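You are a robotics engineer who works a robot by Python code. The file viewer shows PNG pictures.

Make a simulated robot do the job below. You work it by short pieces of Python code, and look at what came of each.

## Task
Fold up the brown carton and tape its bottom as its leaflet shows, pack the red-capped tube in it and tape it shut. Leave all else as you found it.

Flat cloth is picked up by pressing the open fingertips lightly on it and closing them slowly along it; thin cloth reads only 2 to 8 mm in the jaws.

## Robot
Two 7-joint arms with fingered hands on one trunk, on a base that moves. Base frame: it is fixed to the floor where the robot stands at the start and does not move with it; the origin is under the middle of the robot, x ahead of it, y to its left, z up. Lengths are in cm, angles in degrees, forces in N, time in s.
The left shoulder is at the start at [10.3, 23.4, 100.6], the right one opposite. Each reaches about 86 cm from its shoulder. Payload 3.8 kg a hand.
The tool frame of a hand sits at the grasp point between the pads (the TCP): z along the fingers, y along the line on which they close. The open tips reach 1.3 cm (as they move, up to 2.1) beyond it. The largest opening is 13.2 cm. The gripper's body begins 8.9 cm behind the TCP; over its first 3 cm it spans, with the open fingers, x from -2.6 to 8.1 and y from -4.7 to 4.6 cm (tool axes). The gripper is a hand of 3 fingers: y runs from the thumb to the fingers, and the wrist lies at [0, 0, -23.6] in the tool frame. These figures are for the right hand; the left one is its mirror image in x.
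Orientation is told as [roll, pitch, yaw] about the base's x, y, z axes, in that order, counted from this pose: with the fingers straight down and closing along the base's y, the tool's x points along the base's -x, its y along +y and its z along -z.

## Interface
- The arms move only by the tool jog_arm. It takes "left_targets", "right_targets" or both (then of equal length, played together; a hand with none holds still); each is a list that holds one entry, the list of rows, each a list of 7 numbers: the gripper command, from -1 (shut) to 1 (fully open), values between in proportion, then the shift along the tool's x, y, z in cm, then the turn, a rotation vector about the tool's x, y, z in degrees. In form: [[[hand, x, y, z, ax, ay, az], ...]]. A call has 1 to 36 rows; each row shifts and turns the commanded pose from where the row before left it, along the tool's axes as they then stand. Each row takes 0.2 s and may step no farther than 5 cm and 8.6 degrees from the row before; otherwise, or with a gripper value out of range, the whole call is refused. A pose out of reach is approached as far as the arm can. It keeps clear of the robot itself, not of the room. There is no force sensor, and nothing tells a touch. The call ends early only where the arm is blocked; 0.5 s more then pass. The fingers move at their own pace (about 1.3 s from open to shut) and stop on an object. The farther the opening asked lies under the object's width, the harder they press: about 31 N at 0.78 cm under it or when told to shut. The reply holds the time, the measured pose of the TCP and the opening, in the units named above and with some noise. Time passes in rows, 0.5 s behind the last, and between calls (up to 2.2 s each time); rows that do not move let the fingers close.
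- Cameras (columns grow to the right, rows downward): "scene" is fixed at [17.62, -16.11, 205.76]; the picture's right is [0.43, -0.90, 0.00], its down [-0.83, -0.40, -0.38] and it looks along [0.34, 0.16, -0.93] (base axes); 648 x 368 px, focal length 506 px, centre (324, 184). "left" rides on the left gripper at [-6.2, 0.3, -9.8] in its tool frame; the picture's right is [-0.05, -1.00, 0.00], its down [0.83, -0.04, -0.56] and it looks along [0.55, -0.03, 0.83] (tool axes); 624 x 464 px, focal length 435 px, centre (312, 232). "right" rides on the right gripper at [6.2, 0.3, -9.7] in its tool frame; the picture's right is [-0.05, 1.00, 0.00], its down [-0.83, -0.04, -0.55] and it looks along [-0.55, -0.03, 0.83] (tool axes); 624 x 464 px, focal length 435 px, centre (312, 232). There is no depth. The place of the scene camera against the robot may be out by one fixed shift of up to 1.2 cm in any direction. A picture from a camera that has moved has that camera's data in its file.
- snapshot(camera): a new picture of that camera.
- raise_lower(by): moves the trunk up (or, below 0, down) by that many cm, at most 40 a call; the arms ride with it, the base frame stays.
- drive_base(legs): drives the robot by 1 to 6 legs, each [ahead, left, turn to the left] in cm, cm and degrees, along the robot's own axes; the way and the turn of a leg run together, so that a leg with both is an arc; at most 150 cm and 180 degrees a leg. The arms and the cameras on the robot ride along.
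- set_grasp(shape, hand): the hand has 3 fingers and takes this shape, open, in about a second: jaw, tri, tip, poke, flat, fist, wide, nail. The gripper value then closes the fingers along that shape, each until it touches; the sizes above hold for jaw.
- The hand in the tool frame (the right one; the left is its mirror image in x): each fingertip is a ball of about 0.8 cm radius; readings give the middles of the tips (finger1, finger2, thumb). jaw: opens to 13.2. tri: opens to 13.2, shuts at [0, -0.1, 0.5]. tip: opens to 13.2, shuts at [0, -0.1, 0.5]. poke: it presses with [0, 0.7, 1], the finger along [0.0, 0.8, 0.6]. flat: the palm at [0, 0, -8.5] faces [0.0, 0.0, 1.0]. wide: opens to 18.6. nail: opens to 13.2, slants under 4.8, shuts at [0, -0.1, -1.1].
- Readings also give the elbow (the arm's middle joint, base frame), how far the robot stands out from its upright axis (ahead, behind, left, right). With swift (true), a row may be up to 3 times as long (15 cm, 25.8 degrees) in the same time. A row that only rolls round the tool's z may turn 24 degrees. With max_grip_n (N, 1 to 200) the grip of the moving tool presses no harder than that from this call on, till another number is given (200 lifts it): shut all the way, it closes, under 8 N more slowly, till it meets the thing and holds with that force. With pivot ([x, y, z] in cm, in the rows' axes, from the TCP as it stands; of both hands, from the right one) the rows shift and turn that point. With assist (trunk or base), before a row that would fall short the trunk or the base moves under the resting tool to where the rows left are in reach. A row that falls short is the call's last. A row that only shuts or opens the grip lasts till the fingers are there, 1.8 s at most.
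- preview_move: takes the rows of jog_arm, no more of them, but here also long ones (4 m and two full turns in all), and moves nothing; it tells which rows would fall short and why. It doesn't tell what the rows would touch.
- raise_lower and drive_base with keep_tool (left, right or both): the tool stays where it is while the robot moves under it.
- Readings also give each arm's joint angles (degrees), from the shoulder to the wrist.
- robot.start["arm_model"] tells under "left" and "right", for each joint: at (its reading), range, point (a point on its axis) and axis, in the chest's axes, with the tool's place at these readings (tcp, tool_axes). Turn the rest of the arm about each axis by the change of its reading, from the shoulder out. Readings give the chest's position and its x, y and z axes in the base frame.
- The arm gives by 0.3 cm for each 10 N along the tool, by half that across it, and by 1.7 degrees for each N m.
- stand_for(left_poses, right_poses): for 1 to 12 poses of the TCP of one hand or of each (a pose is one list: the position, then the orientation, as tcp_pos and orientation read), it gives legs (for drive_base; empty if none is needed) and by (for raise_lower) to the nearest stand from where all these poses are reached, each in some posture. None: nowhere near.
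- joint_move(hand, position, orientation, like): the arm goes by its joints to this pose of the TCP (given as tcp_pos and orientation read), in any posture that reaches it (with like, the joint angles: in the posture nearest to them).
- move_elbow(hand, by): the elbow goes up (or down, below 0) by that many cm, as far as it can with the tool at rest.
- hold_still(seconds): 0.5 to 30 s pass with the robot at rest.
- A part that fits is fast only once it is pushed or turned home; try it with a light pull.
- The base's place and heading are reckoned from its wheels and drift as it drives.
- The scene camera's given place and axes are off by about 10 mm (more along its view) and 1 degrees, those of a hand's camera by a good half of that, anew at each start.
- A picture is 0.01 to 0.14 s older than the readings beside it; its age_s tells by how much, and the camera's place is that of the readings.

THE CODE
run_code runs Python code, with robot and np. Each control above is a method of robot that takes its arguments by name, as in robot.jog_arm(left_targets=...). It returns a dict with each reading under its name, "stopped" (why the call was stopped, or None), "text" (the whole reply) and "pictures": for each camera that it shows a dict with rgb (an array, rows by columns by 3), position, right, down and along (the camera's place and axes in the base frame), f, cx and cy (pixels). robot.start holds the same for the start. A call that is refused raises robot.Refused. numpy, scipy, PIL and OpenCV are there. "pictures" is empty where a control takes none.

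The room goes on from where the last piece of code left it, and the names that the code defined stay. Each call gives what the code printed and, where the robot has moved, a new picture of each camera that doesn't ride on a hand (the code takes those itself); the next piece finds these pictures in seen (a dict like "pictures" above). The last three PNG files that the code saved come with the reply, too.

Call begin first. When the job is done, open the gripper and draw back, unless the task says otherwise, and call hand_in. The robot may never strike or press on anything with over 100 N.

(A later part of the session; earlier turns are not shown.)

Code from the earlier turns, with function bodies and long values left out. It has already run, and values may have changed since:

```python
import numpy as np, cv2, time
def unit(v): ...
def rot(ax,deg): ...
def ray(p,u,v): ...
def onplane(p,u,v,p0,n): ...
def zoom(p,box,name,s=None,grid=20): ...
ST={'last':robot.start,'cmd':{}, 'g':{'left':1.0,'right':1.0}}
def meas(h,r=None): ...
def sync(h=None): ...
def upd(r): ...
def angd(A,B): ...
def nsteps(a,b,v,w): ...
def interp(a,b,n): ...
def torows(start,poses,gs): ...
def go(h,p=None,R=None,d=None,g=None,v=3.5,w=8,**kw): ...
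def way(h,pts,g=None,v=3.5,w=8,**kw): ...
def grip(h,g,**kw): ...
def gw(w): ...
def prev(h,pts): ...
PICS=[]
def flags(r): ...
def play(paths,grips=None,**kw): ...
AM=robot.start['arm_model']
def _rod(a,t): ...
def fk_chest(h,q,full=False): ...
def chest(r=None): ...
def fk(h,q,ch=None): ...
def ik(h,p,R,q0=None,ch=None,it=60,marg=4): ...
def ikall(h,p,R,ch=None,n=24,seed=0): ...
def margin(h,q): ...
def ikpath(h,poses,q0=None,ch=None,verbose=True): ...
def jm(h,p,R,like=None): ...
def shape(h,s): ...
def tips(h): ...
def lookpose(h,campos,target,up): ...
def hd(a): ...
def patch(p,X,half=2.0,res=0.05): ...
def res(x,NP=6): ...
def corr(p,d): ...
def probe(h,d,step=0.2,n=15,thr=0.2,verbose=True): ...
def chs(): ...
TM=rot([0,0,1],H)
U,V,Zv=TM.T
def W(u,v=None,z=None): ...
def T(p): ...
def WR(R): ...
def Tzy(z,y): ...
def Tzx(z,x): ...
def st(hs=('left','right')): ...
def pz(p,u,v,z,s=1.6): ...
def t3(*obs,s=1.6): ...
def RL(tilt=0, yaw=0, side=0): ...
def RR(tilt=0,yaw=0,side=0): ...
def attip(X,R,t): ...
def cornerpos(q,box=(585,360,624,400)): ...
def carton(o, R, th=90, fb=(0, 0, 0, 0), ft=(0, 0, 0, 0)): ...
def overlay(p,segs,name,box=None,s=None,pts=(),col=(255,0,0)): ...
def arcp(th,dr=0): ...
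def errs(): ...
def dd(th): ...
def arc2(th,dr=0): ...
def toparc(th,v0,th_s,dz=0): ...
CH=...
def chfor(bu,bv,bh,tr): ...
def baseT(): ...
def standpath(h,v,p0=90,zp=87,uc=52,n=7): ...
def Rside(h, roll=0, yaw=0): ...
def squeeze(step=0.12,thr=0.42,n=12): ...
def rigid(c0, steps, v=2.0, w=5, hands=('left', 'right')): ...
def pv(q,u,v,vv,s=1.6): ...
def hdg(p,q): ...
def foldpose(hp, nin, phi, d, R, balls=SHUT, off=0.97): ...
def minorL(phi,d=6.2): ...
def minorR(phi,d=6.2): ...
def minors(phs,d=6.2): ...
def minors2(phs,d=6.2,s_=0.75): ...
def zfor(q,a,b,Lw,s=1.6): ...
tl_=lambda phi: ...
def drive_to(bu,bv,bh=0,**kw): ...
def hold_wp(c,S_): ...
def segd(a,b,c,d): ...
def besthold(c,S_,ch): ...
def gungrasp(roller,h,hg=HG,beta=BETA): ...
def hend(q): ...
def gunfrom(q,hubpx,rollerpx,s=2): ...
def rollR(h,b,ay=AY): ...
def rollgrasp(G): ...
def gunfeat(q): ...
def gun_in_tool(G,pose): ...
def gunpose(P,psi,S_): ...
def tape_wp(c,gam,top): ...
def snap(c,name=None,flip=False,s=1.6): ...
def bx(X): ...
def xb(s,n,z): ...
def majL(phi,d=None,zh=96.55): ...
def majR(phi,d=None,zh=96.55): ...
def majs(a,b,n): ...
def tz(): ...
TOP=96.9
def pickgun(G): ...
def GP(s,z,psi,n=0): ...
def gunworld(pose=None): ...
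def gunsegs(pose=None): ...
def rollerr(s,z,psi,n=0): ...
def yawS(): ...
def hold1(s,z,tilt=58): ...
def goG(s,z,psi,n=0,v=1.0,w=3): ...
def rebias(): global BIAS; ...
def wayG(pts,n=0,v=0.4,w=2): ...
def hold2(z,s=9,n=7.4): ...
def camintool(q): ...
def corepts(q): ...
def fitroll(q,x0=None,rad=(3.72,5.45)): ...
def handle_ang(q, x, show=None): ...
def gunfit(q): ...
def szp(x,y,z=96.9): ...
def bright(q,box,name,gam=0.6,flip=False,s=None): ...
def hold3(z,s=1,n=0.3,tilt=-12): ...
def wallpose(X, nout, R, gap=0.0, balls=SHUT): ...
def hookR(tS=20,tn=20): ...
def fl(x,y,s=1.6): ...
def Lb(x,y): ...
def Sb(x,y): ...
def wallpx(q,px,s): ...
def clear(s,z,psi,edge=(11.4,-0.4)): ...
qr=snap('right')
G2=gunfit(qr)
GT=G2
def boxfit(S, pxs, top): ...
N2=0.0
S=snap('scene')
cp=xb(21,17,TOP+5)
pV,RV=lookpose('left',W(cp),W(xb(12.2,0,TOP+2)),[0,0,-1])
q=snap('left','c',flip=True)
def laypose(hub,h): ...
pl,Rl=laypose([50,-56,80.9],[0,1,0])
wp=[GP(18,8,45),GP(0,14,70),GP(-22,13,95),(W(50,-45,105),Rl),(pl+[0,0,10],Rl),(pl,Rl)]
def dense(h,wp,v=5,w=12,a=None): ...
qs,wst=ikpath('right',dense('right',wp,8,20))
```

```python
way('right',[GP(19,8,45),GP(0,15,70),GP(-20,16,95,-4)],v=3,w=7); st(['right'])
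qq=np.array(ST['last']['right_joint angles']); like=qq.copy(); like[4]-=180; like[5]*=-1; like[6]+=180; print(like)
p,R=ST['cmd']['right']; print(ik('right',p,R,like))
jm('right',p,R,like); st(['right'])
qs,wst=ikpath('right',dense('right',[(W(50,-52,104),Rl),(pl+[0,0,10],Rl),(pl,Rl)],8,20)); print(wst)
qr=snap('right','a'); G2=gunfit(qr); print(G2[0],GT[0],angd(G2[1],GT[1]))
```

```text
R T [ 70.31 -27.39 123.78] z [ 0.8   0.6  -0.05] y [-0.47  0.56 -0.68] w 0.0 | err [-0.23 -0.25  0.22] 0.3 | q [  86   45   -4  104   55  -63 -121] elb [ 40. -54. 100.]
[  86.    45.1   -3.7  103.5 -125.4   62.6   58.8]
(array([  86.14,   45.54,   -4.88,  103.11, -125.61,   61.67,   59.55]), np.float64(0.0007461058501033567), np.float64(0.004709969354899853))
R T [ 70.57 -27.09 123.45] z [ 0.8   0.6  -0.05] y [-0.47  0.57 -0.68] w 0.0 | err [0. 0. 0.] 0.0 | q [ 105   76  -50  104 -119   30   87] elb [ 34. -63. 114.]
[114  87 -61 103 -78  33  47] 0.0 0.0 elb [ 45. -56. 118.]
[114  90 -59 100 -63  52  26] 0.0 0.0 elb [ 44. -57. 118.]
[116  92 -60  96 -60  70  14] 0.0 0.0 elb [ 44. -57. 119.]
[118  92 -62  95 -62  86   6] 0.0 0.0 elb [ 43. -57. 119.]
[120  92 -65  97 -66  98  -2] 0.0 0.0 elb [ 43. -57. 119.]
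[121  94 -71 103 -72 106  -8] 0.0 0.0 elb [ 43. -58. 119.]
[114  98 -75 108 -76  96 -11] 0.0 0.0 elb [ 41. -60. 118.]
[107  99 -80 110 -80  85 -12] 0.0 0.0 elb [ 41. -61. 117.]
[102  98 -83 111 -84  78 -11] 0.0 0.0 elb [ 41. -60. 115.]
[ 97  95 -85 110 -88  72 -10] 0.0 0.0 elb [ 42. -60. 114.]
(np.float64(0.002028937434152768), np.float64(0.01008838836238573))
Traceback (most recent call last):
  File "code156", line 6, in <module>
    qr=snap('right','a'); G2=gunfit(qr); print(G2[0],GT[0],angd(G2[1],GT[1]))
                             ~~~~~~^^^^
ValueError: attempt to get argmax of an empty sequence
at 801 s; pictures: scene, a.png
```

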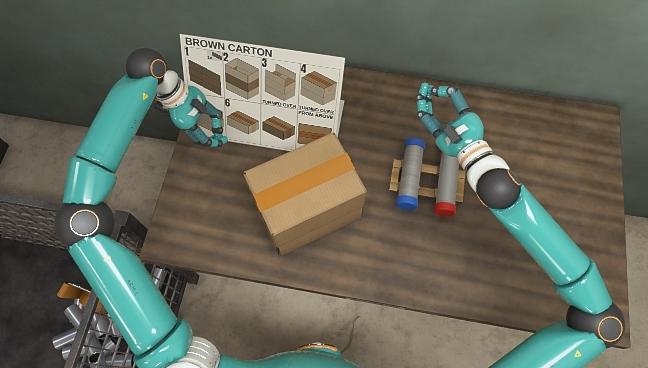

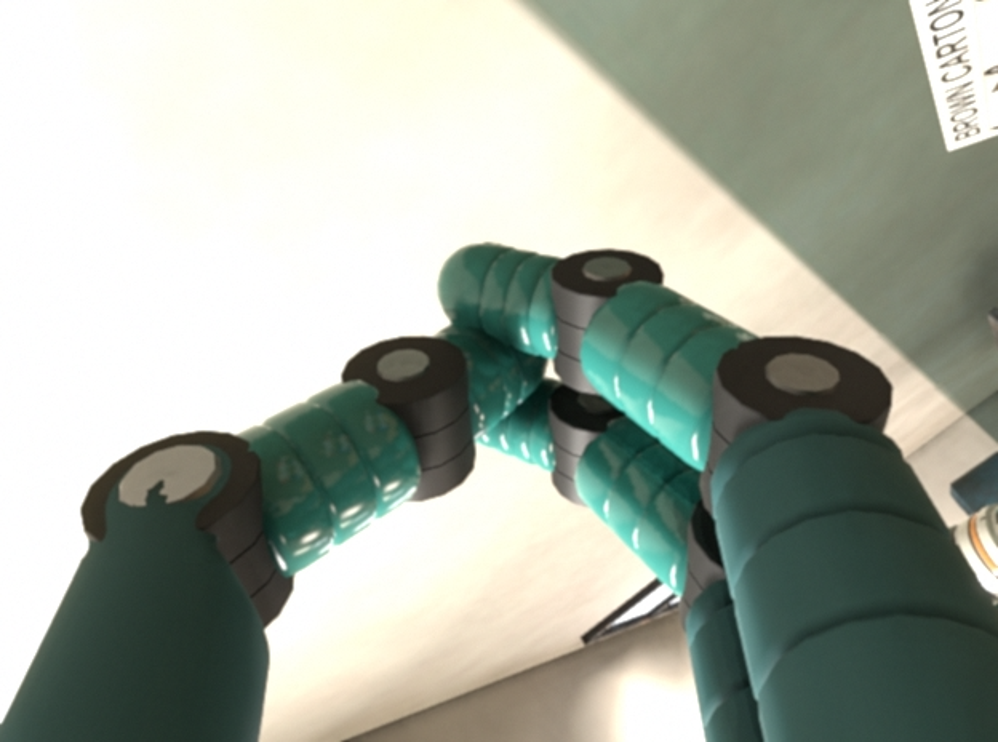

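```python
st()
S=snap('scene'); zoom(S,(0,200,220,368),'a.png',grid=20,s=5)
# how close did the handle come to the left arm on the planned path?
_,_,ptsL=fk('left',ST['last']['left_joint angles']); print(T(ptsL))
a=GP(22,-3,30)
for p,R in [a]+dense('right',[GP(19,8,45),GP(0,15,70)],3,7,a=a):
    o,M=gunworld((p,R)); e=o+M@[29.8,3.2,0]; m=o+M@[16,3.2,0]
    print(np.round(e),round(segd(m,e,T(ptsL[1]),T(ptsL[3])),1),round(segd(m,e,T(ptsL[3]),T(ptsL[5])),1))
```

```text
L T [ 59.92  14.81 108.58] z [-0.06 -0.42 -0.91] y [-0.99  0.15  0.  ] w 0.0 | err [-0.05  0.17  0.14] 0.3 | q [ 147   76 -116   62  -36   95    5] elb [ 32.  27. 126.]
R T [ 70.57 -27.09 123.45] z [ 0.8   0.6  -0.05] y [-0.47  0.57 -0.68] w 0.0 | err [0. 0. 0.] 0.0 | q [ 105   76  -50  104 -119   30   87] elb [ 34. -63. 114.]
[[  9.29   1.26 107.56]
 [ 11.85   7.06 110.3 ]
 [ 17.15  13.7  114.91]
 [ 31.95  27.52 125.31]
 [ 41.57  28.37 127.76]
 [ 61.35  24.7  129.95]
 [ 60.99  22.4  124.97]]
[ 30.  33. 112.] 14.3 14.9
[ 31.  32. 115.] 11.0 11.2
[ 32.  30. 118.] 7.6 7.6
[ 33.  29. 122.] 4.0 4.0
[ 34.  28. 125.] 1.8 1.8
[ 35.  26. 128.] 4.3 2.2
[ 37.  24. 130.] 7.6 5.2
[ 39.  21. 131.] 11.2 7.5
[ 41.  18. 133.] 14.8 10.3
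[ 43.  16. 134.] 18.4 12.8
[ 45.  13. 136.] 22.1 15.5
[ 47.  10. 137.] 25.8 18.2
[ 49.   7. 138.] 29.5 20.7
[ 51.   5. 140.] 33.1 23.4
[ 53.   2. 141.] 36.7 25.9
at 803 s; pictures: a.png
```

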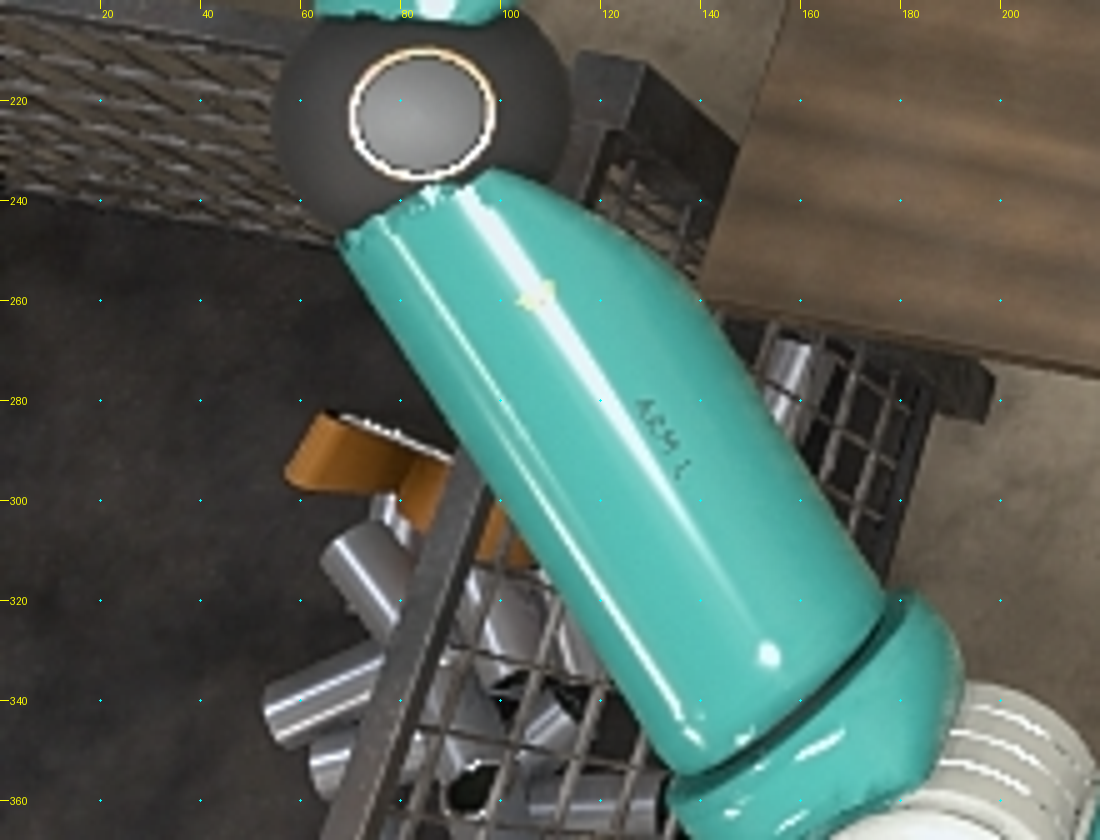

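```python
for px in [(122,216),(95,295),(68,365),(0,196),(56,206)]: print(px,pz(S,*px,81,1))
for z in (20,30,40,50): print(z,pz(S,70,290,z,1))
print(pz(S,192,278,0,1),pz(S,192,278,12,1))
grip('right',1)
go('right',W(55,-40,115),RR(20,0),v=4,w=8); st(['right'])
for cp,tg in (((35,50,110),(35,55,30)),):
    for up in ([1,0,0],[0,1,0],[1,1,0],[1,-1,0]):
        p,R=lookpose('left',W(cp),W(tg),TM@np.array(up,float)); print(up,T(p),T(R[:,2]),ik('left',p,R))
```

```text
(122, 216) [46.23 43.36 81.  ]
(95, 295) [25.2  43.28 81.  ]
(68, 365) [ 8.38 43.94 81.  ]
(0, 196) [46.05 77.9  81.  ]
(56, 206) [45.91 61.78 81.  ]
20 [30.93 83.1  20.  ]
30 [30.01 77.66 30.  ]
40 [29.08 72.22 40.  ]
50 [28.16 66.78 50.  ]
[46.23 45.72  0.  ] [44.34 41.99 12.  ]
R T [ 55.07 -40.18 115.31] z [ 0.34 -0.   -0.94] y [ 0.01 -1.    0.  ] w 13.06 | err [ 0.07 -0.18  0.31] 0.4 | q [132  78 -61 100 -79 107 -36] elb [ 32. -61. 122.]
[1, 0, 0] [35.27 50.8  98.43] [ 0.55  0.05 -0.83] (array([  45.78,  143.  ,  -72.97,   95.37,   -0.7 ,   32.55, -159.67]), np.float64(5.981976031292312), np.float64(2.8485331240610856))
[0, 1, 0] [34.93 50.99 98.44] [-0.    0.61 -0.8 ] (array([ 141.2 ,  133.98, -106.67,  115.07, -119.7 ,  102.75,   -0.87]), np.float64(0.018252248707817192), np.float64(0.027140977353605326))
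[1, 1, 0] [35.14 50.96 98.44] [ 0.39  0.44 -0.81] (array([ 163.11,  143.  , -113.41,  116.01, -116.45,   96.48,  -52.75]), np.float64(5.86942392742276), np.float64(5.812802354761331))
[1, -1, 0] [35.24 50.59 98.42] [ 0.39 -0.34 -0.85] (array([ 159.63,  137.62, -108.45,   69.39,  -73.77,  103.59, -168.  ]), np.float64(0.008324280302909404), np.float64(0.03111423716502528))
at 811 s; pictures: scene
```

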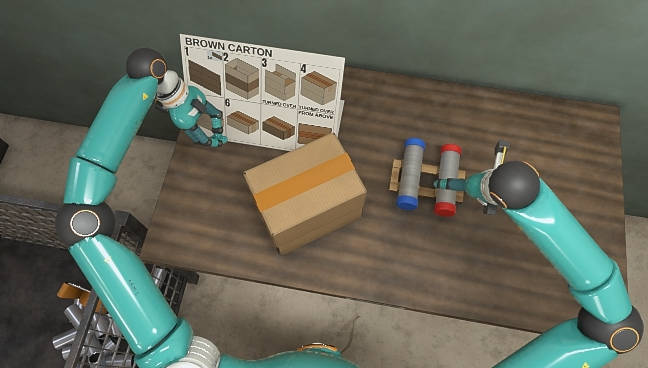

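```python
p1,R1=lookpose('left',W(42,45,118),W(30,75,30),TM@np.array([0.3,1,0])); print(T(p1),T(R1[:,2]))
qs,wst=ikpath('left',dense('left',[(p1,R1)],8,15)); print(wst)
if wst[0]<0.3:
    go('left',p1,R1,g=1,v=3.5,w=7); st()
    qa=snap('left','a')
S=snap('scene'); zoom(S,(0,200,220,368),'b.png',grid=20,s=5)
```

```text
[ 40.54  48.97 107.2 ] [ 0.08  0.77 -0.64]
[ 150   82 -114   70  -51  100    5] 0.0 0.0 elb [ 21.  36. 125.]
[ 153   88 -112   78  -65  105    4] 0.0 0.0 elb [ 17.  38. 124.]
[ 153   96 -109   88  -80  110    1] 0.0 0.0 elb [ 14.  39. 123.]
[ 166  103 -122   98  -94  111   -4] 0.4 0.4 elb [ 10.  40. 121.]
[  90  114  -47  107 -105  111  -10] 0.0 0.1 elb [  5.  40. 119.]
[  83  128  -53  115 -113   96  -11] 0.0 0.0 elb [ -0.  37. 122.]
(np.float64(0.3844394545349284), np.float64(0.4353974150070368))
at 813 s; pictures: b.png
```

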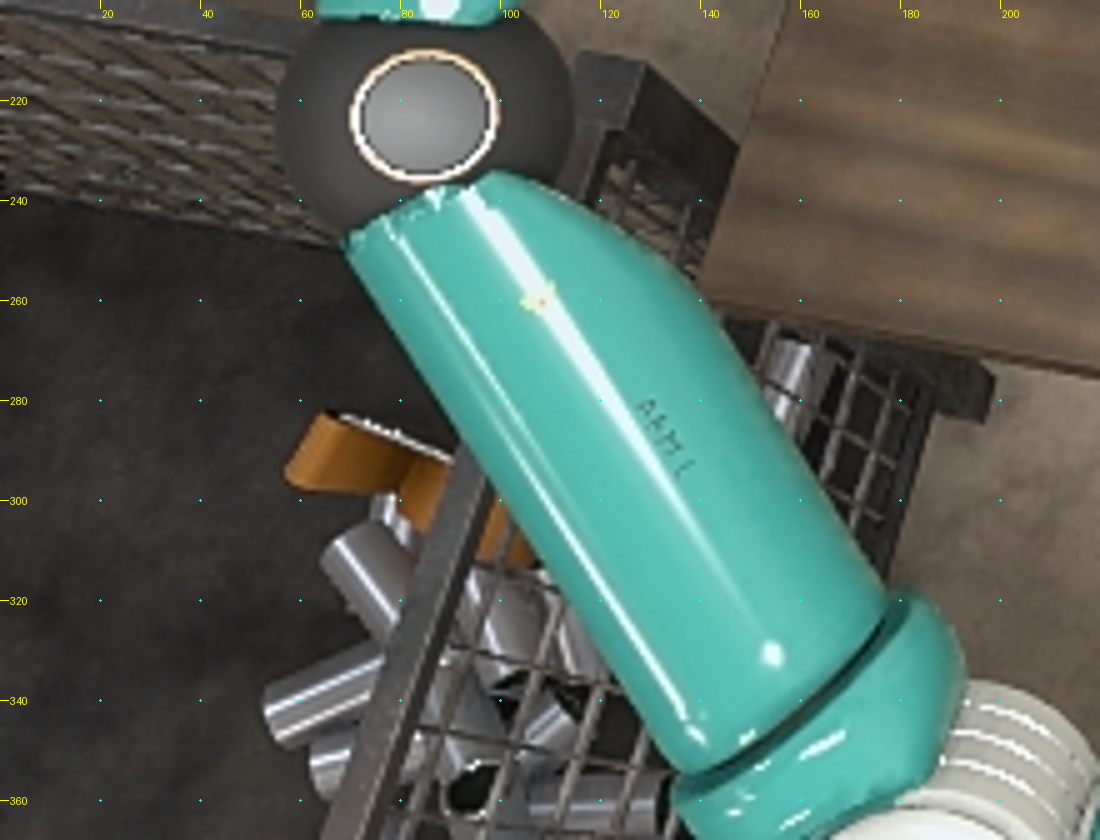

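```python
p1,R1=lookpose('left',W(44,45,114),W(30,70,35),TM@np.array([0.1,1,0])); print(T(p1),T(R1[:,2]))
go('left',p1,R1,g=1,v=3.5,w=7); st()
qa=snap('left','a')
S=snap('scene'); zoom(S,(0,200,220,368),'b.png',grid=20,s=5)
```

```text
[ 42.04  48.71 103.19] [-0.05  0.77 -0.63]
L T [ 42.    48.72 103.45] z [-0.06  0.78 -0.63] y [-0.96  0.13  0.24] w 13.16 | err [-0.04  0.01  0.26] 0.1 | q [ 148  116 -116  111 -126  111   -4] elb [ 15.  39. 116.]
R T [ 55.02 -40.15 115.35] z [ 0.34 -0.   -0.94] y [ 0. -1.  0.] w 13.06 | err [ 0.02 -0.15  0.35] 0.3 | q [132  78 -61 100 -79 107 -36] elb [ 32. -62. 123.]
at 817 s; pictures: scene, a.png, b.png
```

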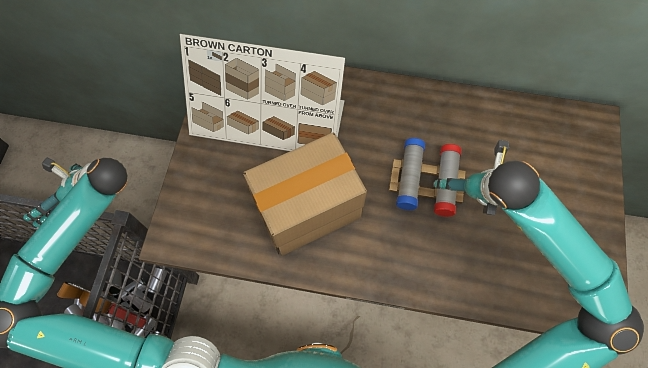

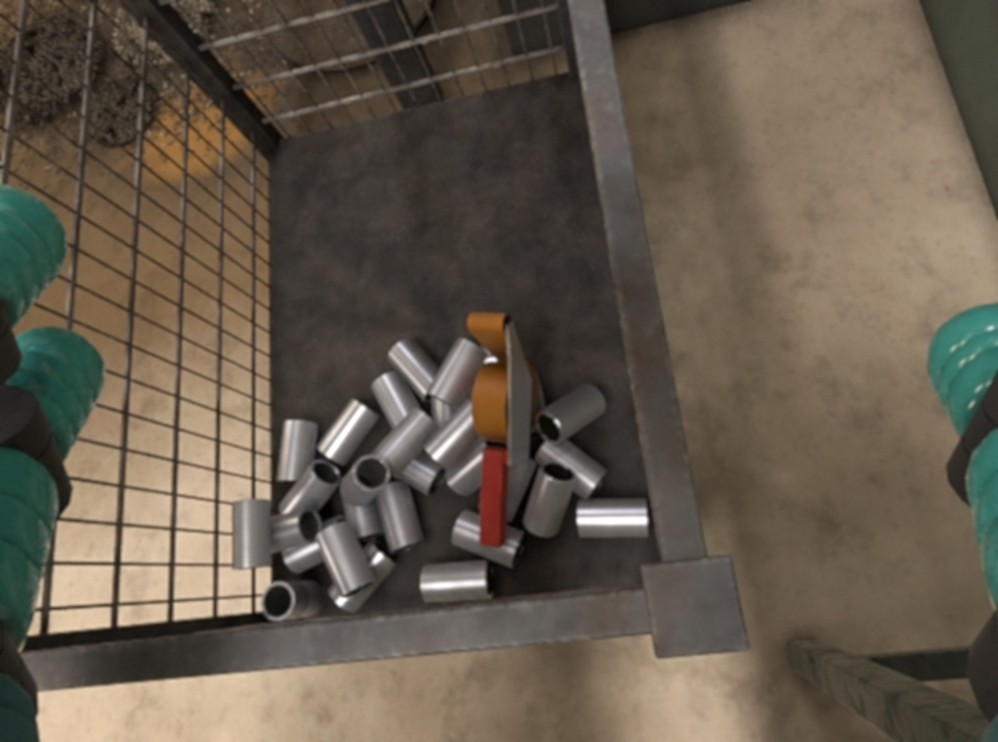

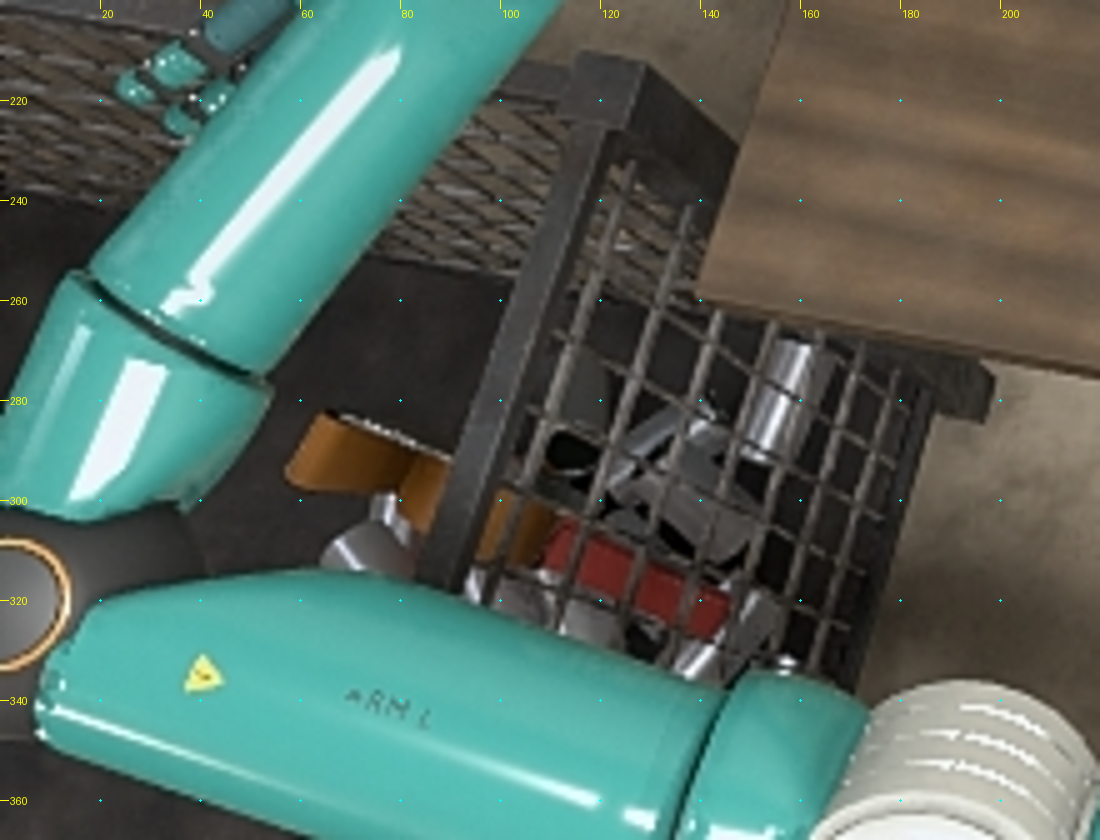

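```python
zoom(qa,(260,170,380,360),'a.png',grid=10,s=5)
p2,R2=lookpose('left',W(22,50,108),W(30,66,30),TM@np.array([0.2,1,0])); print(T(p2),T(R2[:,2]))
qs,wst=ikpath('left',dense('left',[(p2,R2)],8,15)); print(wst)
for nm,a,b in [('roller',(487,322),(68,291)),('handle end',(492,541),(143,322)),('handle start',(496,450),(111,309)),('post',(693,605),(121,218))]:
    print(nm,t3((qa,a[0]/1.6,a[1]/1.6),(S,*b),s=1))
```

```text
[23.14 52.59 96.75] [ 0.18  0.7  -0.69]
[ 138  132 -106  123 -129  106   -5] 0.0 0.0 elb [ -4.  39. 113.]
[ 100  143  -83  131 -118   82    4] 2.9 2.5 elb [ -9.  34. 121.]
[  95  143  -85  140 -117   76    3] 12.8 15.7 elb [ -9.  33. 122.]
(np.float64(12.791915592544724), np.float64(15.7410476096192))
roller (array([28.84, 75.65, 35.66]), array([0.51, 0.51]))
handle end (array([24.25, 51.03, 24.43]), array([0.06, 0.06]))
handle start (array([26.48, 62.02, 27.91]), array([0.13, 0.13]))
post (array([45.42, 43.84, 80.45]), array([0.4, 0.4]))
at 817 s; pictures: a.png
```

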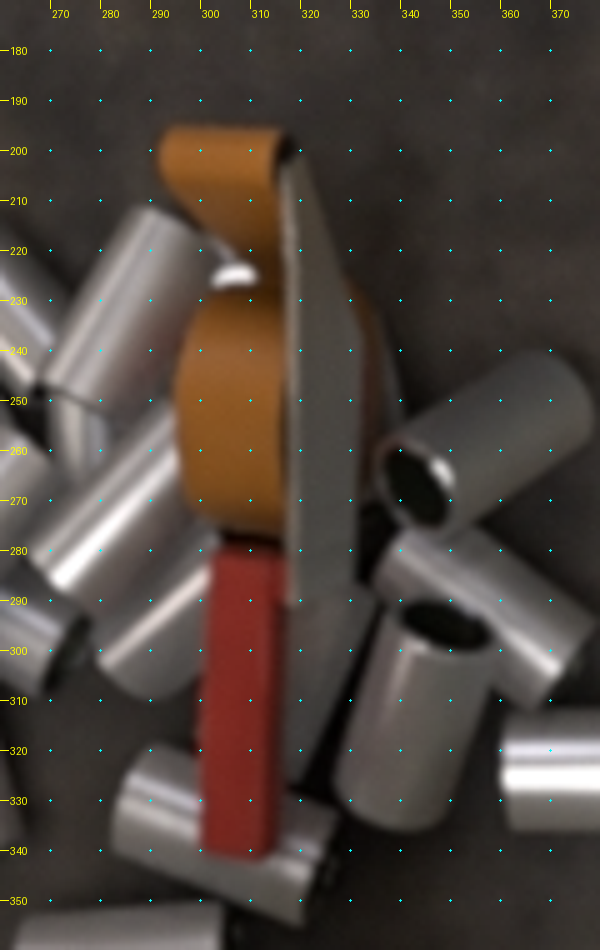

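```python
print(robot.start['stands out'],ST['last']['stands out'],ST['last']['trunk travel left (down, up)'])
print({k:(np.round(v[0],1),round(v[1],1)) for k,v in CH.items()})
print(AM['left']['point'],AM['left']['axis'],AM['left']['at'])
for tr in sorted(CH):
    ch=chfor(0,0,0,tr); print(tr,T(fk('left',[100,60,-50,100,0,0,0],ch)[2][:2]))
print(len(PICS),[(q['id'],q['cam']) for q in PICS][:5])
zoom(qa,(420,330,624,464),'a.png',grid=0)
# older pictures that show the robot's base
ims=[q for q in PICS if q['cam']!='scene' and T(q['along'])[0]<-0.35]
print([(q['id'],np.round(T(q['along']),1).tolist()) for q in ims])
```

```text
[51.0, 28.9, 45.6, 48.7] [55.2, 28.0, 68.1, 52.3] [-38.3, 9.9]
{5: (array([  4.6,   0. , 105.3]), 28.7), 8: (array([  4.,   0., 108.]), 26.1), 0: (array([  5.5,   0. , 100.4]), 32.4), -8: (array([ 7. ,  0. , 92.7]), 37.0), 16: (array([ -0.2,   0. , 116.9]), 11.9)}
[[2.0, 17.39, 0.0], [3.77, 23.39, 2.92], [9.98, 28.55, 8.24], [24.67, 38.37, 22.59], [24.6, 30.31, 28.45], [20.59, 12.01, 36.1], [23.54, 12.01, 31.46]] [[0.0, -0.9553, -0.2955], [-0.4968, -0.2565, 0.8291], [-0.6422, -0.5339, -0.55], [0.7637, -0.3842, -0.5188], [0.1983, 0.9044, -0.3778], [0.8426, 0.0396, 0.537], [-0.5375, 0.0001, 0.8433]] [119.79, 59.45, -45.32, 113.73, -69.53, 115.16, -2.26]
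-8 [[ 8.6  17.39 91.5 ]
 [11.58 23.58 92.12]]
0 [[  7.19  17.39  99.33]
 [ 10.11  23.58 100.19]]
5 [[  6.35  17.39 104.34]
 [  9.22  23.58 105.38]]
8 [[  5.83  17.39 107.15]
 [  8.64  23.58 108.32]]
16 [[  1.78  17.39 116.49]
 [  4.22  23.58 118.31]]
209 [(0, 'left'), (1, 'left'), (2, 'left'), (3, 'left'), (4, 'left')]
[(18, [-0.5, 0.0, -0.8]), (62, [-0.6, -0.8, 0.0]), (63, [-0.5, 0.8, 0.0]), (64, [-0.5, 0.8, 0.0]), (97, [-0.4, 0.4, -0.8]), (98, [-0.4, 0.4, -0.8]), (99, [-0.4, 0.4, -0.8]), (100, [-0.4, 0.4, -0.8]), (157, [-0.5, -0.9, -0.1]), (158, [-0.7, -0.7, -0.2]), (159, [-0.7, -0.7, -0.2]), (161, [-0.6, -0.5, -0.7]), (168, [-0.7, -0.7, -0.2]), (169, [-0.7, -0.7, -0.2]), (170, [-0.7, -0.7, -0.2]), (171, [-0.7, -0.7, -0.2]), (172, [-0.7, -0.7, -0.1]), (181, [-0.7, -0.7, -0.2]), (183, [-0.7, -0.7, -0.2]), (184, [-0.7, -0.7, -0.2]), (185, [-0.7, -0.7, -0.2]), (186, [-0.7, -0.7, -0.2]), (189, [-0.7, -0.7, -0.2]), (190, [-0.7, -0.7, -0.2]), (191, [-0.7, -0.7, -0.2]), (192, [-0.7, -0.7, -0.2]), (194, [-0.7, -0.7, -0.2]), (195, [-0.7, -0.7, -0.2]), (196, [-0.7, -0.7, -0.2]), (197, [-0.7, -0.7, -0.2]), (198, [-0.7, -0.7, -0.2]), (199, [-0.7, -0.7, -0.2]), (203, [-0.4, -0.9, -0.1])]
at 817 s; pictures: a.png
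```

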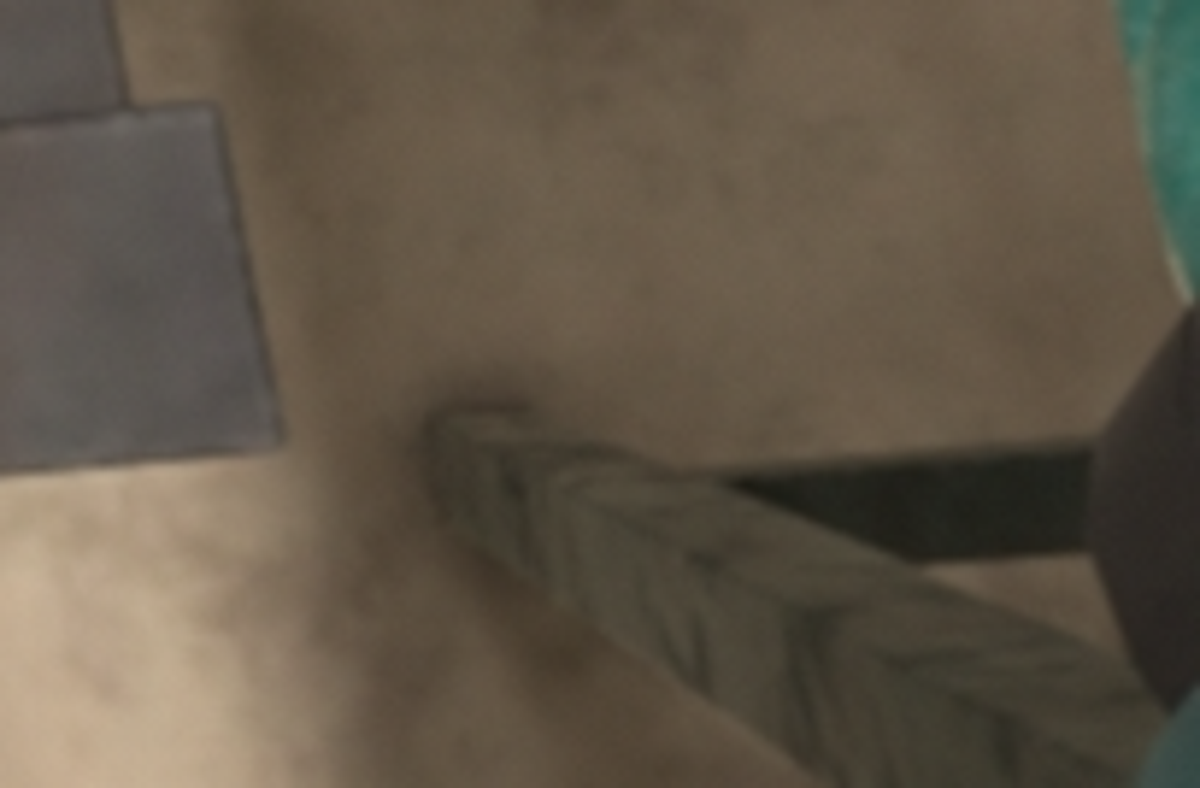

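```python
print('leg foot',pz(qa,420+435/5.88,330+410/5.88,0,1),pz(qa,420+530/5.88,330+405/5.88,0,1),pz(qa,420+445/5.88,330+500/5.88,0,1))
for px in [(641,563),(731,557),(748,648),(656,657),(25,650),(35,692),(567,5),(603,5)]: print(px,pz(qa,*px,80.5))
for px in [(270,155),(577,78),(272,600),(648,575)]: print('floor',px,pz(qa,*px,14),pz(qa,*px,20))
p2,R2=lookpose('left',W(42,33,116),W(15,12,0),TM@np.array([0.6,1,0])); print(T(p2),T(R2[:,2]))
qs,wst=ikpath('left',dense('left',[(p2,R2)],8,15)); print(wst)
if wst[0]<1: 
    go('left',p2,R2,v=3.5,w=7); st(['left']); qb=snap('left','a')
```

```text
leg foot [61.17 34.08  0.  ] [64.68 33.97  0.  ] [60.85 30.82  0.  ]
(641, 563) [43.13 45.94 80.5 ]
(731, 557) [46.98 45.8  80.5 ]
(748, 648) [46.96 42.1  80.5 ]
(656, 657) [43.15 42.05 80.5 ]
(25, 650) [11.29 44.87 80.5 ]
(35, 692) [12.12 42.81 80.5 ]
(567, 5) [43.78 76.82 80.5 ]
(603, 5) [45.76 76.21 80.5 ]
floor (270, 155) [-12.27 123.65  14.  ] [ -8.89 118.92  20.  ]
floor (577, 78) [ 43.81 125.09  14.  ] [ 43.8  120.28  20.  ]
floor (272, 600) [-12.17  46.89  14.  ] [-8.79 46.81 20.  ]
floor (648, 575) [42.76 44.97 14.  ] [42.81 45.01 20.  ]
[ 39.48  31.25 104.82] [ 0.08  0.32 -0.94]
[ 115  118  -78  117 -109  110   -3] 0.0 0.0 elb [  3.  40. 118.]
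[117 118 -72 120 -95 111  -5] 0.0 0.0 elb [  2.  40. 119.]
[118 118 -67 122 -81 110  -5] 0.0 0.0 elb [  3.  40. 119.]
(np.float64(0.0028075968546426183), np.float64(0.012307001342024473))
L T [ 39.35  31.21 104.79] z [ 0.08  0.32 -0.94] y [-0.83  0.55  0.12] w 13.16 | err [-0.13 -0.04 -0.03] 0.3 | q [150 118 -96 123 -85 115  -4] elb [ 14.  39. 117.]
at 819 s; pictures: scene, a.png
```

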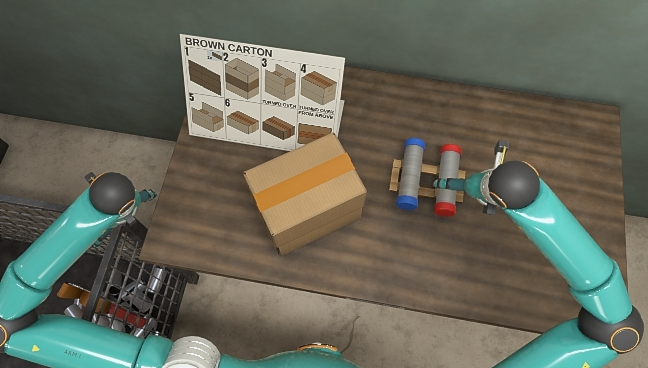

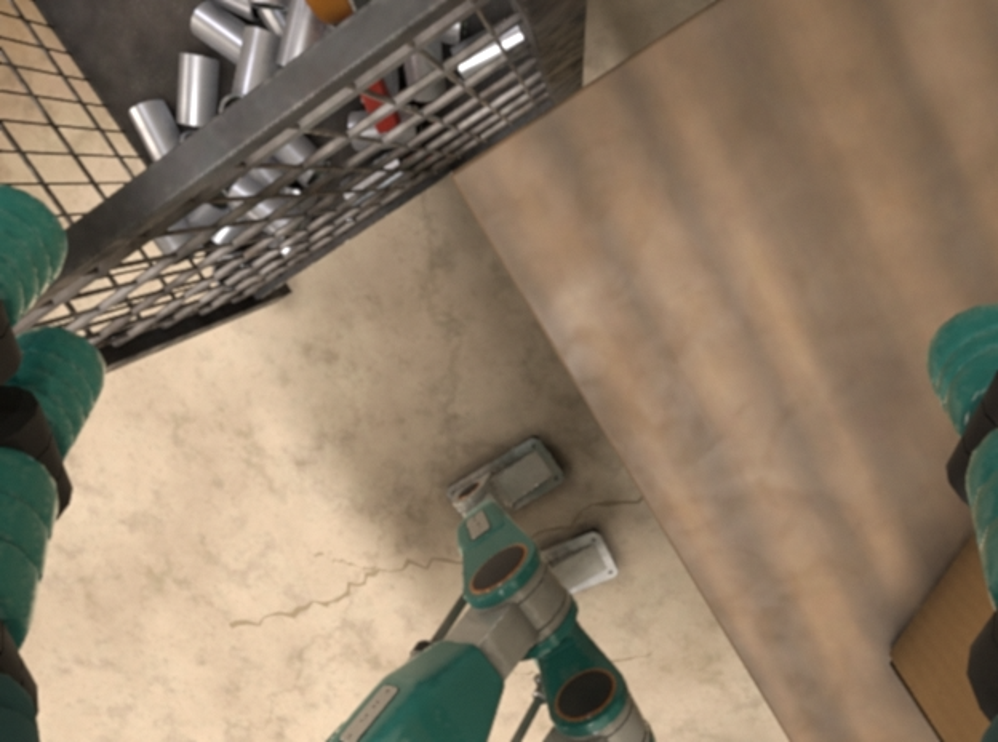

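```python
for px in [(450,490),(535,437),(565,472),(600,533),(618,575)]: print('foot',px,pz(qb,*px,1.5))
print('cart foot',pz(qb,290,290,0),'table corner',pz(qb,453,173,78.1))
p2,R2=lookpose('left',W(48,24,108),W(2,0,55),TM@np.array([0,0,-1.])); print(T(p2),T(R2[:,2]))
qs,wst=ikpath('left',dense('left',[(p2,R2)],8,15)); print(wst)
if wst[0]<1.5: 
    go('left',p2,R2,v=3.5,w=7); st(['left']); qc=snap('left','a')
```

```text
foot (450, 490) [-4.57 -2.85  1.5 ]
foot (535, 437) [14.01 -1.41  1.5 ]
foot (565, 472) [15.33 -9.61  1.5 ]
foot (600, 533) [ 15.   -22.85   1.5 ]
foot (618, 575) [ 13.79 -31.78   1.5 ]
cart foot [-9.85 41.84  0.  ] table corner [36.11 36.44 78.1 ]
[40.95 20.4  99.53] [-0.16 -0.09 -0.98]
[143 115 -93 120 -76 109 -11] 0.0 0.0 elb [  4.  41. 118.]
[138 111 -92 118 -68 104 -19] 0.0 0.0 elb [  6.  41. 119.]
[134 107 -93 115 -61 100 -29] 0.0 0.0 elb [  9.  41. 119.]
(np.float64(0.003039962423276287), np.float64(0.006041900550435075))
L T [40.85 20.38 99.31] z [-0.16 -0.08 -0.98] y [-0.41  0.91 -0.01] w 13.16 | err [-0.1  -0.02 -0.22] 0.3 | q [ 141  107 -101  115  -61  100  -29] elb [ 19.  37. 119.]
at 821 s; pictures: scene, a.png
```

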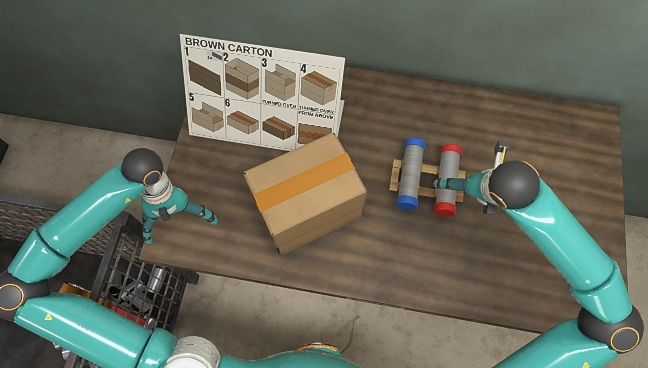

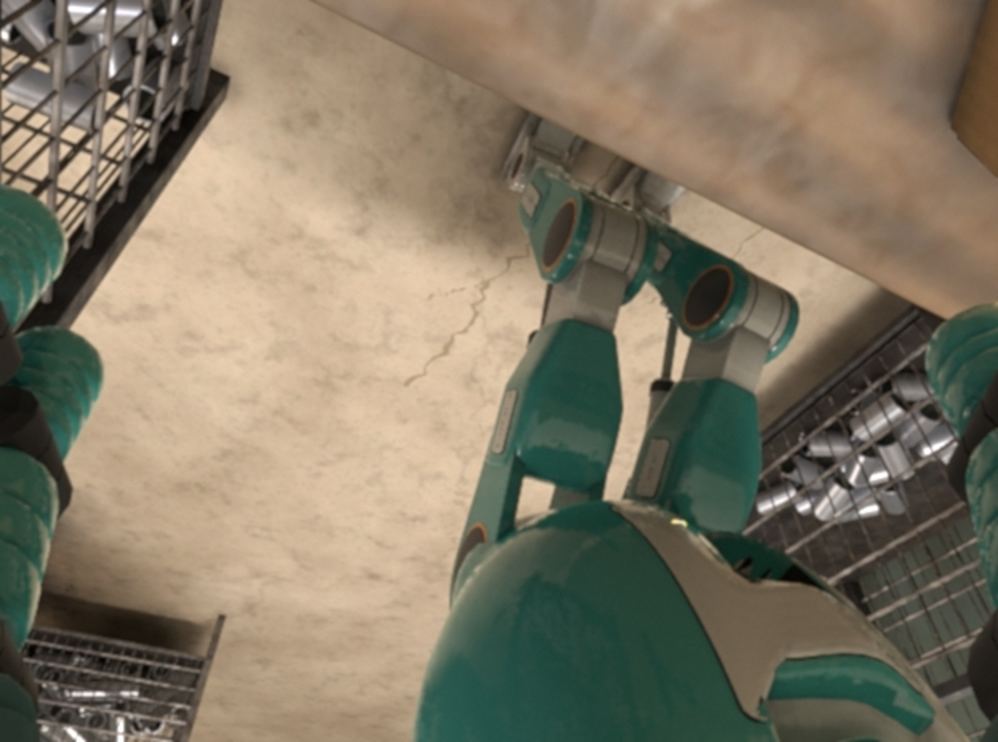

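```python
b0=np.array([*baseT()[:2],0]); print(b0)
for nm,a,b in [('knee disc',(498,568),(560,235)),('thigh plate',(370,712),(505,423)),('shin plate',(478,523),(530,197)),('R knee disc',(585,695),(707,298)),('damper',(423,650),(533,335))]:
    X,e=t3((qb,*a),(qc,*b)); print(nm,X-b0,e)
# hip disc: assume the same side plane as the thigh plate
for v_ in (17,19,21): print('hip',T(onplane(qc,473/1.6,545/1.6,W(b0+[0,v_,0]),V))-b0)
for px in [(430,660),(460,590),(520,527)]:
    o,d=ray(qc,px[0]/1.6,px[1]/1.6); o=T(o)-b0; d=T(d); print('chest outline ray',[np.round(o+d*t) for t in (45,55,65)])
print(chest()[0],T(chest()[0])-b0)
```

```text
[  3.21 -16.35   0.  ]
knee disc [ 7.88 14.42 40.98] [0.08 0.08]
thigh plate [-3.97 15.34 59.86] [0.18 0.18]
shin plate [ 3.16 15.14 26.47] [0.01 0.01]
R knee disc [ 8.98 -5.01 42.37] [0.04 0.04]
damper [-4.45 10.94 44.2 ] [0.32 0.32]
hip [-6.97 17.   73.12]
hip [-2.59 19.   76.04]
hip [ 1.79 21.   78.97]
chest outline ray [array([ 5., 25., 90.]), array([-3., 22., 86.]), array([-12.,  18.,  82.])]
chest outline ray [array([ 7., 24., 86.]), array([-1., 21., 81.]), array([-9., 17., 77.])]
chest outline ray [array([11., 22., 83.]), array([ 3., 18., 77.]), array([-4., 14., 72.])]
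[ 11.46 -13.7  108.31] [  4.32   0.15 108.31]
at 821 s; pictures: none, as the robot has not moved
```

```python
CART=dict(v0=41.9,v1=45.3,u1=43.0,u0=-9,z=80.6)
def cartclear(pts,tcp):
    out=[]
    for (a,b,r) in ((pts[1],pts[3],6.5),(pts[3],pts[5],5.5),(pts[5],tcp,5.0)):
        P=np.linspace(a,b,25); dz=np.maximum(P[:,2]-CART['z'],0)
        d1=np.hypot(np.maximum(np.maximum(CART['v0']-P[:,1],P[:,1]-CART['v1']),0),dz)
        d2=np.hypot(np.maximum(np.maximum(CART['u1']-P[:,0],P[:,0]-CART['u1']-4),0),dz)
        d3=np.hypot(np.maximum(P[:,0]-CART['u0'],0),dz)
        out.append(round(float(min(d1.min(),d2.min(),d3.min())-r),1))
    return out
def Rin(tilt,yaw=-11): 
    y=hd(yaw); z=rot(y,tilt)@np.array([0,0,-1.]); return Tzy(z,y)
def simL(wp,q0,ch):
    q=q0; a=wp[0]
    for p,R in [a]+dense('left',wp[1:],8,15,a=a):
        q,e,an=ik('left',p,R,q,ch,it=40); pts=T(fk('left',q,ch)[2]); print(np.round(T(p)),np.round(q).astype(int),'%.1f %.1f'%(e,an),'elb',np.round(pts[3]),cartclear(pts,T(p)))
print(T(Rin(30)[:,2]))
ch=chfor(10,17,0,0)
wp=[(W(30,85,100),Rin(45)),(W(28,84,75),Rin(30)),(W(27,74,50),Rin(15)),(W(26.5,66,29),Rin(5))]
for q0 in ([120,110,-80,100,-90,80,0],):
    simL(wp,q0,ch)
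print([np.round(x) for x in ikall('left',*wp[-1],ch=ch,n=12)])
```

```text
[ 0.1   0.49 -0.87]
[ 30.  85. 100.] [ 129  143  -83  137 -121  111 -168] 9.4 14.5 elb [  8.  70. 107.] [14.1, 26.1, 18.4]
[29. 85. 94.] [ 133  143  -96  140 -124  105 -168] 11.6 8.2 elb [  9.  70. 105.] [14.2, 21.2, 13.8]
[29. 84. 88.] [ 127  143 -107  140 -125   90 -168] 13.7 4.3 elb [  8.  70. 106.] [14.0, 15.6, 10.6]
[28. 84. 81.] [ 125  143 -120  135 -130   77 -168] 13.1 5.9 elb [  8.  70. 106.] [14.0, 10.5, 8.2]
[28. 84. 75.] [  43  143  -91  128 -160   21 -113] 1.7 1.4 elb [ 20.  64. 122.] [11.9, 16.2, 10.0]
[28. 81. 69.] [  49  137  -95  129 -156   24 -118] 0.0 0.0 elb [ 19.  67. 119.] [12.0, 14.1, 10.3]
[27. 79. 62.] [  60  127 -107  126 -160   28 -116] 0.0 0.1 elb [ 20.  70. 114.] [12.1, 12.1, 10.5]
[27. 76. 56.] [  96  118 -143  120 -160   30 -119] 0.2 1.0 elb [ 20.  72. 108.] [13.0, 11.2, 10.8]
[27. 74. 50.] [  -5  101  -40  114 -160   31 -114] 0.0 0.1 elb [ 21.  73. 102.] [12.3, 11.6, 11.0]
[27. 71. 43.] [   1   85  -41  105 -154   34 -130] 0.0 0.0 elb [17. 73. 94.] [11.3, 11.6, 11.2]
[27. 69. 36.] [   9   73  -47   92 -151   32 -139] 0.0 0.0 elb [16. 71. 87.] [9.2, 11.5, 11.3]
[26. 66. 29.] [  18   62  -55   76 -147   25 -145] 0.0 0.0 elb [17. 68. 81.] [6.5, 11.4, 11.5]
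[array([  15.,   60.,  -49.,   76., -145.,   27., -151.]), array([  58.,   61., -127.,   76.,  -20.,  -20.,  132.]), array([ 62.,   3., 134.,  76., 159.,  56.,  59.]), array([  2.,  30.,   3.,  75.,  31., -47., -19.]), array([  32.,   66.,  -80.,   77., -159.,   20., -117.]), array([ 18.,  61., -54.,  76.,  34., -26.,  34.]), array([  5.,  18.,  20.,  76.,  24., -54., -35.]), array([  19.,   62.,  -57.,   76., -148.,   25., -143.]), array([  2.,  31.,   3.,  75.,  31., -47., -19.]), array([  19.,   62.,  -57.,   76., -147.,   25., -143.]), array([ 14.,   3.,  47.,  76.,  13., -60., -57.]), array([ 31.,  66., -78.,  77.,  22., -20.,  61.])]
at 821 s; pictures: none, as the robot has not moved
```

```python
plan=[((10,0,14),(28,76,97),45),((10,0,14),(28,76,85),35),((10,0,14),(28,76,72),30),((10,8,14),(28,78,70),25),((10,17,14),(28,82,66),20),((10,17,7),(28,82,59),20),((10,17,0),(28,82,52),20),((10,17,0),(27,73,42),15),((10,17,0),(26.5,66,36),10),((10,17,0),(26.5,65.5,29),10)]
for q0 in ([100,100,-70,100,60,-70,0],[100,100,-70,100,-120,70,-150]):
    q_=q0
    for (bu,bv,tr),X,tl in plan:
        ch=chfor(bu,bv,0,tr); q_,e,an=ik('left',W(X),Rin(tl),q_,ch,it=60); pts=T(fk('left',q_,ch)[2]); print(X,np.round(q_).astype(int),'%.1f %.1f'%(e,an),'elb',np.round(pts[3]),cartclear(pts,np.array(X,float)))
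    print()
```

```text
(28, 76, 97) [ 67 143 -98 118  50 -42  16] 0.0 0.0 elb [  4.  49. 132.] [32.1, 30.6, 17.2]
(28, 76, 85) [  66  127 -111  107   48  -31   24] 0.0 0.0 elb [ 10.  53. 128.] [32.1, 23.9, 10.6]
(28, 76, 72) [  61  105 -123   92   28  -19   57] 0.0 0.0 elb [ 19.  56. 120.] [30.1, 15.4, 10.0]
(28, 78, 70) [  58  105 -118  100   29  -23   56] 0.0 0.0 elb [ 19.  64. 120.] [28.7, 14.6, 10.0]
(28, 82, 66) [  53  100 -114  102   27  -24   61] 0.0 0.0 elb [ 20.  73. 117.] [27.4, 12.7, 10.0]
(28, 82, 59) [  50  105 -106  106   15  -23   73] 0.0 0.0 elb [ 23.  73. 111.] [19.0, 11.1, 10.0]
(28, 82, 52) [  49  107 -101  106    8  -22   81] 0.0 0.0 elb [ 24.  73. 104.] [12.0, 11.0, 10.0]
(27, 73, 42) [  45   89 -100  102    5  -31   88] 0.0 0.0 elb [26. 72. 94.] [11.1, 11.5, 11.0]
(26.5, 66, 36) [ 44  77 -98  97   6 -32  88] 0.0 0.0 elb [27. 70. 88.] [9.3, 11.1, 11.5]
(26.5, 65.5, 29) [ 42  65 -97  80   6 -27  88] 0.0 0.0 elb [26. 67. 82.] [6.5, 10.7, 11.2]

(28, 76, 97) [  61  142  -96  118 -130   40 -161] 0.0 0.0 elb [  5.  49. 133.] [32.0, 30.6, 17.2]
(28, 76, 85) [  57  127 -104  108 -133   29 -152] 0.0 0.0 elb [ 11.  53. 129.] [31.9, 23.9, 10.6]
(28, 76, 72) [  53  105 -114   92 -150   19 -126] 0.0 0.0 elb [ 18.  56. 120.] [30.0, 15.4, 10.0]
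(28, 78, 70) [  50  105 -110  100 -149   23 -126] 0.0 0.0 elb [ 18.  64. 120.] [28.5, 14.6, 10.0]
(28, 82, 66) [  45  100 -106  102 -150   24 -122] 0.0 0.0 elb [ 20.  73. 117.] [27.2, 12.7, 10.0]
(28, 82, 59) [  27  106  -80  106 -160   23 -112] 0.0 0.1 elb [ 22.  73. 111.] [18.9, 11.0, 10.0]
(28, 82, 52) [  -9  105  -39  105 -160   24 -113] 0.0 0.1 elb [ 22.  73. 104.] [12.4, 11.0, 10.0]
(27, 73, 42) [   1   82  -40  101 -157   36 -131] 0.0 0.0 elb [16. 73. 92.] [10.9, 11.6, 11.0]
(26.5, 66, 36) [   7   69  -44   97 -158   39 -135] 0.0 0.0 elb [15. 71. 86.] [8.7, 11.2, 11.5]
(26.5, 65.5, 29) [  15   58  -49   79 -158   33 -139] 0.0 0.0 elb [15. 67. 80.] [5.9, 10.7, 11.2]
at 821 s; pictures: none, as the robot has not moved
```

```python
go('right',W(47,-42,116),RR(25,0),v=3.5)
r=upd(robot.raise_lower(by=5)); sync(); print(r['trunk travel left (down, up)'],T(chest()[0]))
go('left',W(45,42,110),RL(10,40),v=3.5,w=7); st()
pt,Rt=W(26,68,103),Rin(50)
q_,e,an=ik('left',pt,Rt,[67,130,-98,110,50,-42,16]); print(q_,e,an)
jm('left',pt,Rt,q_); st(['left'])
def cc():
    pts=T(fk('left',ST['last']['left_joint angles'])[2]); print('clear',cartclear(pts,T(meas('left')[0])),'shoulder',np.round(pts[1]),'elb',np.round(pts[3]),'q',np.round(ST['last']['left_joint angles']).astype(int))
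cc(); qd=snap('left','a')
```

```text
[-43.3, 4.9] [  5.64 -16.31 113.66]
L T [ 44.7   41.97 110.21] z [ 0.13  0.11 -0.99] y [-0.64  0.77  0.  ] w 13.16 | err [-0.3  -0.03  0.21] 0.4 | q [ 79 113 -46  87 -78  98 -49] elb [ 13.  38. 125.]
R T [ 46.89 -42.06 121.3 ] z [ 0.42 -0.   -0.91] y [ 0.   -1.    0.01] w 13.06 | err [-0.18  0.06  0.34] 0.2 | q [108  80 -33 114 -79 115 -28] elb [ 29. -64. 125.]
[ 66.15 139.2  -89.32  99.03  64.89 -38.51  -1.6 ] 0.0018916883455579099 0.004062128801362854
L T [ 26.04  68.01 103.09] z [ 0.15  0.75 -0.64] y [ 0.98 -0.19  0.  ] w 13.16 | err [0. 0. 0.] 0.0 | q [ 62 139 -88  99  65 -37   0] elb [  2.  33. 132.]
clear [31.2, 32.5, 23.2] shoulder [ 10.   8. 113.] elb [  2.  33. 132.] q [ 62 139 -88  99  65 -37   0]
at 829 s; pictures: scene, a.png
```

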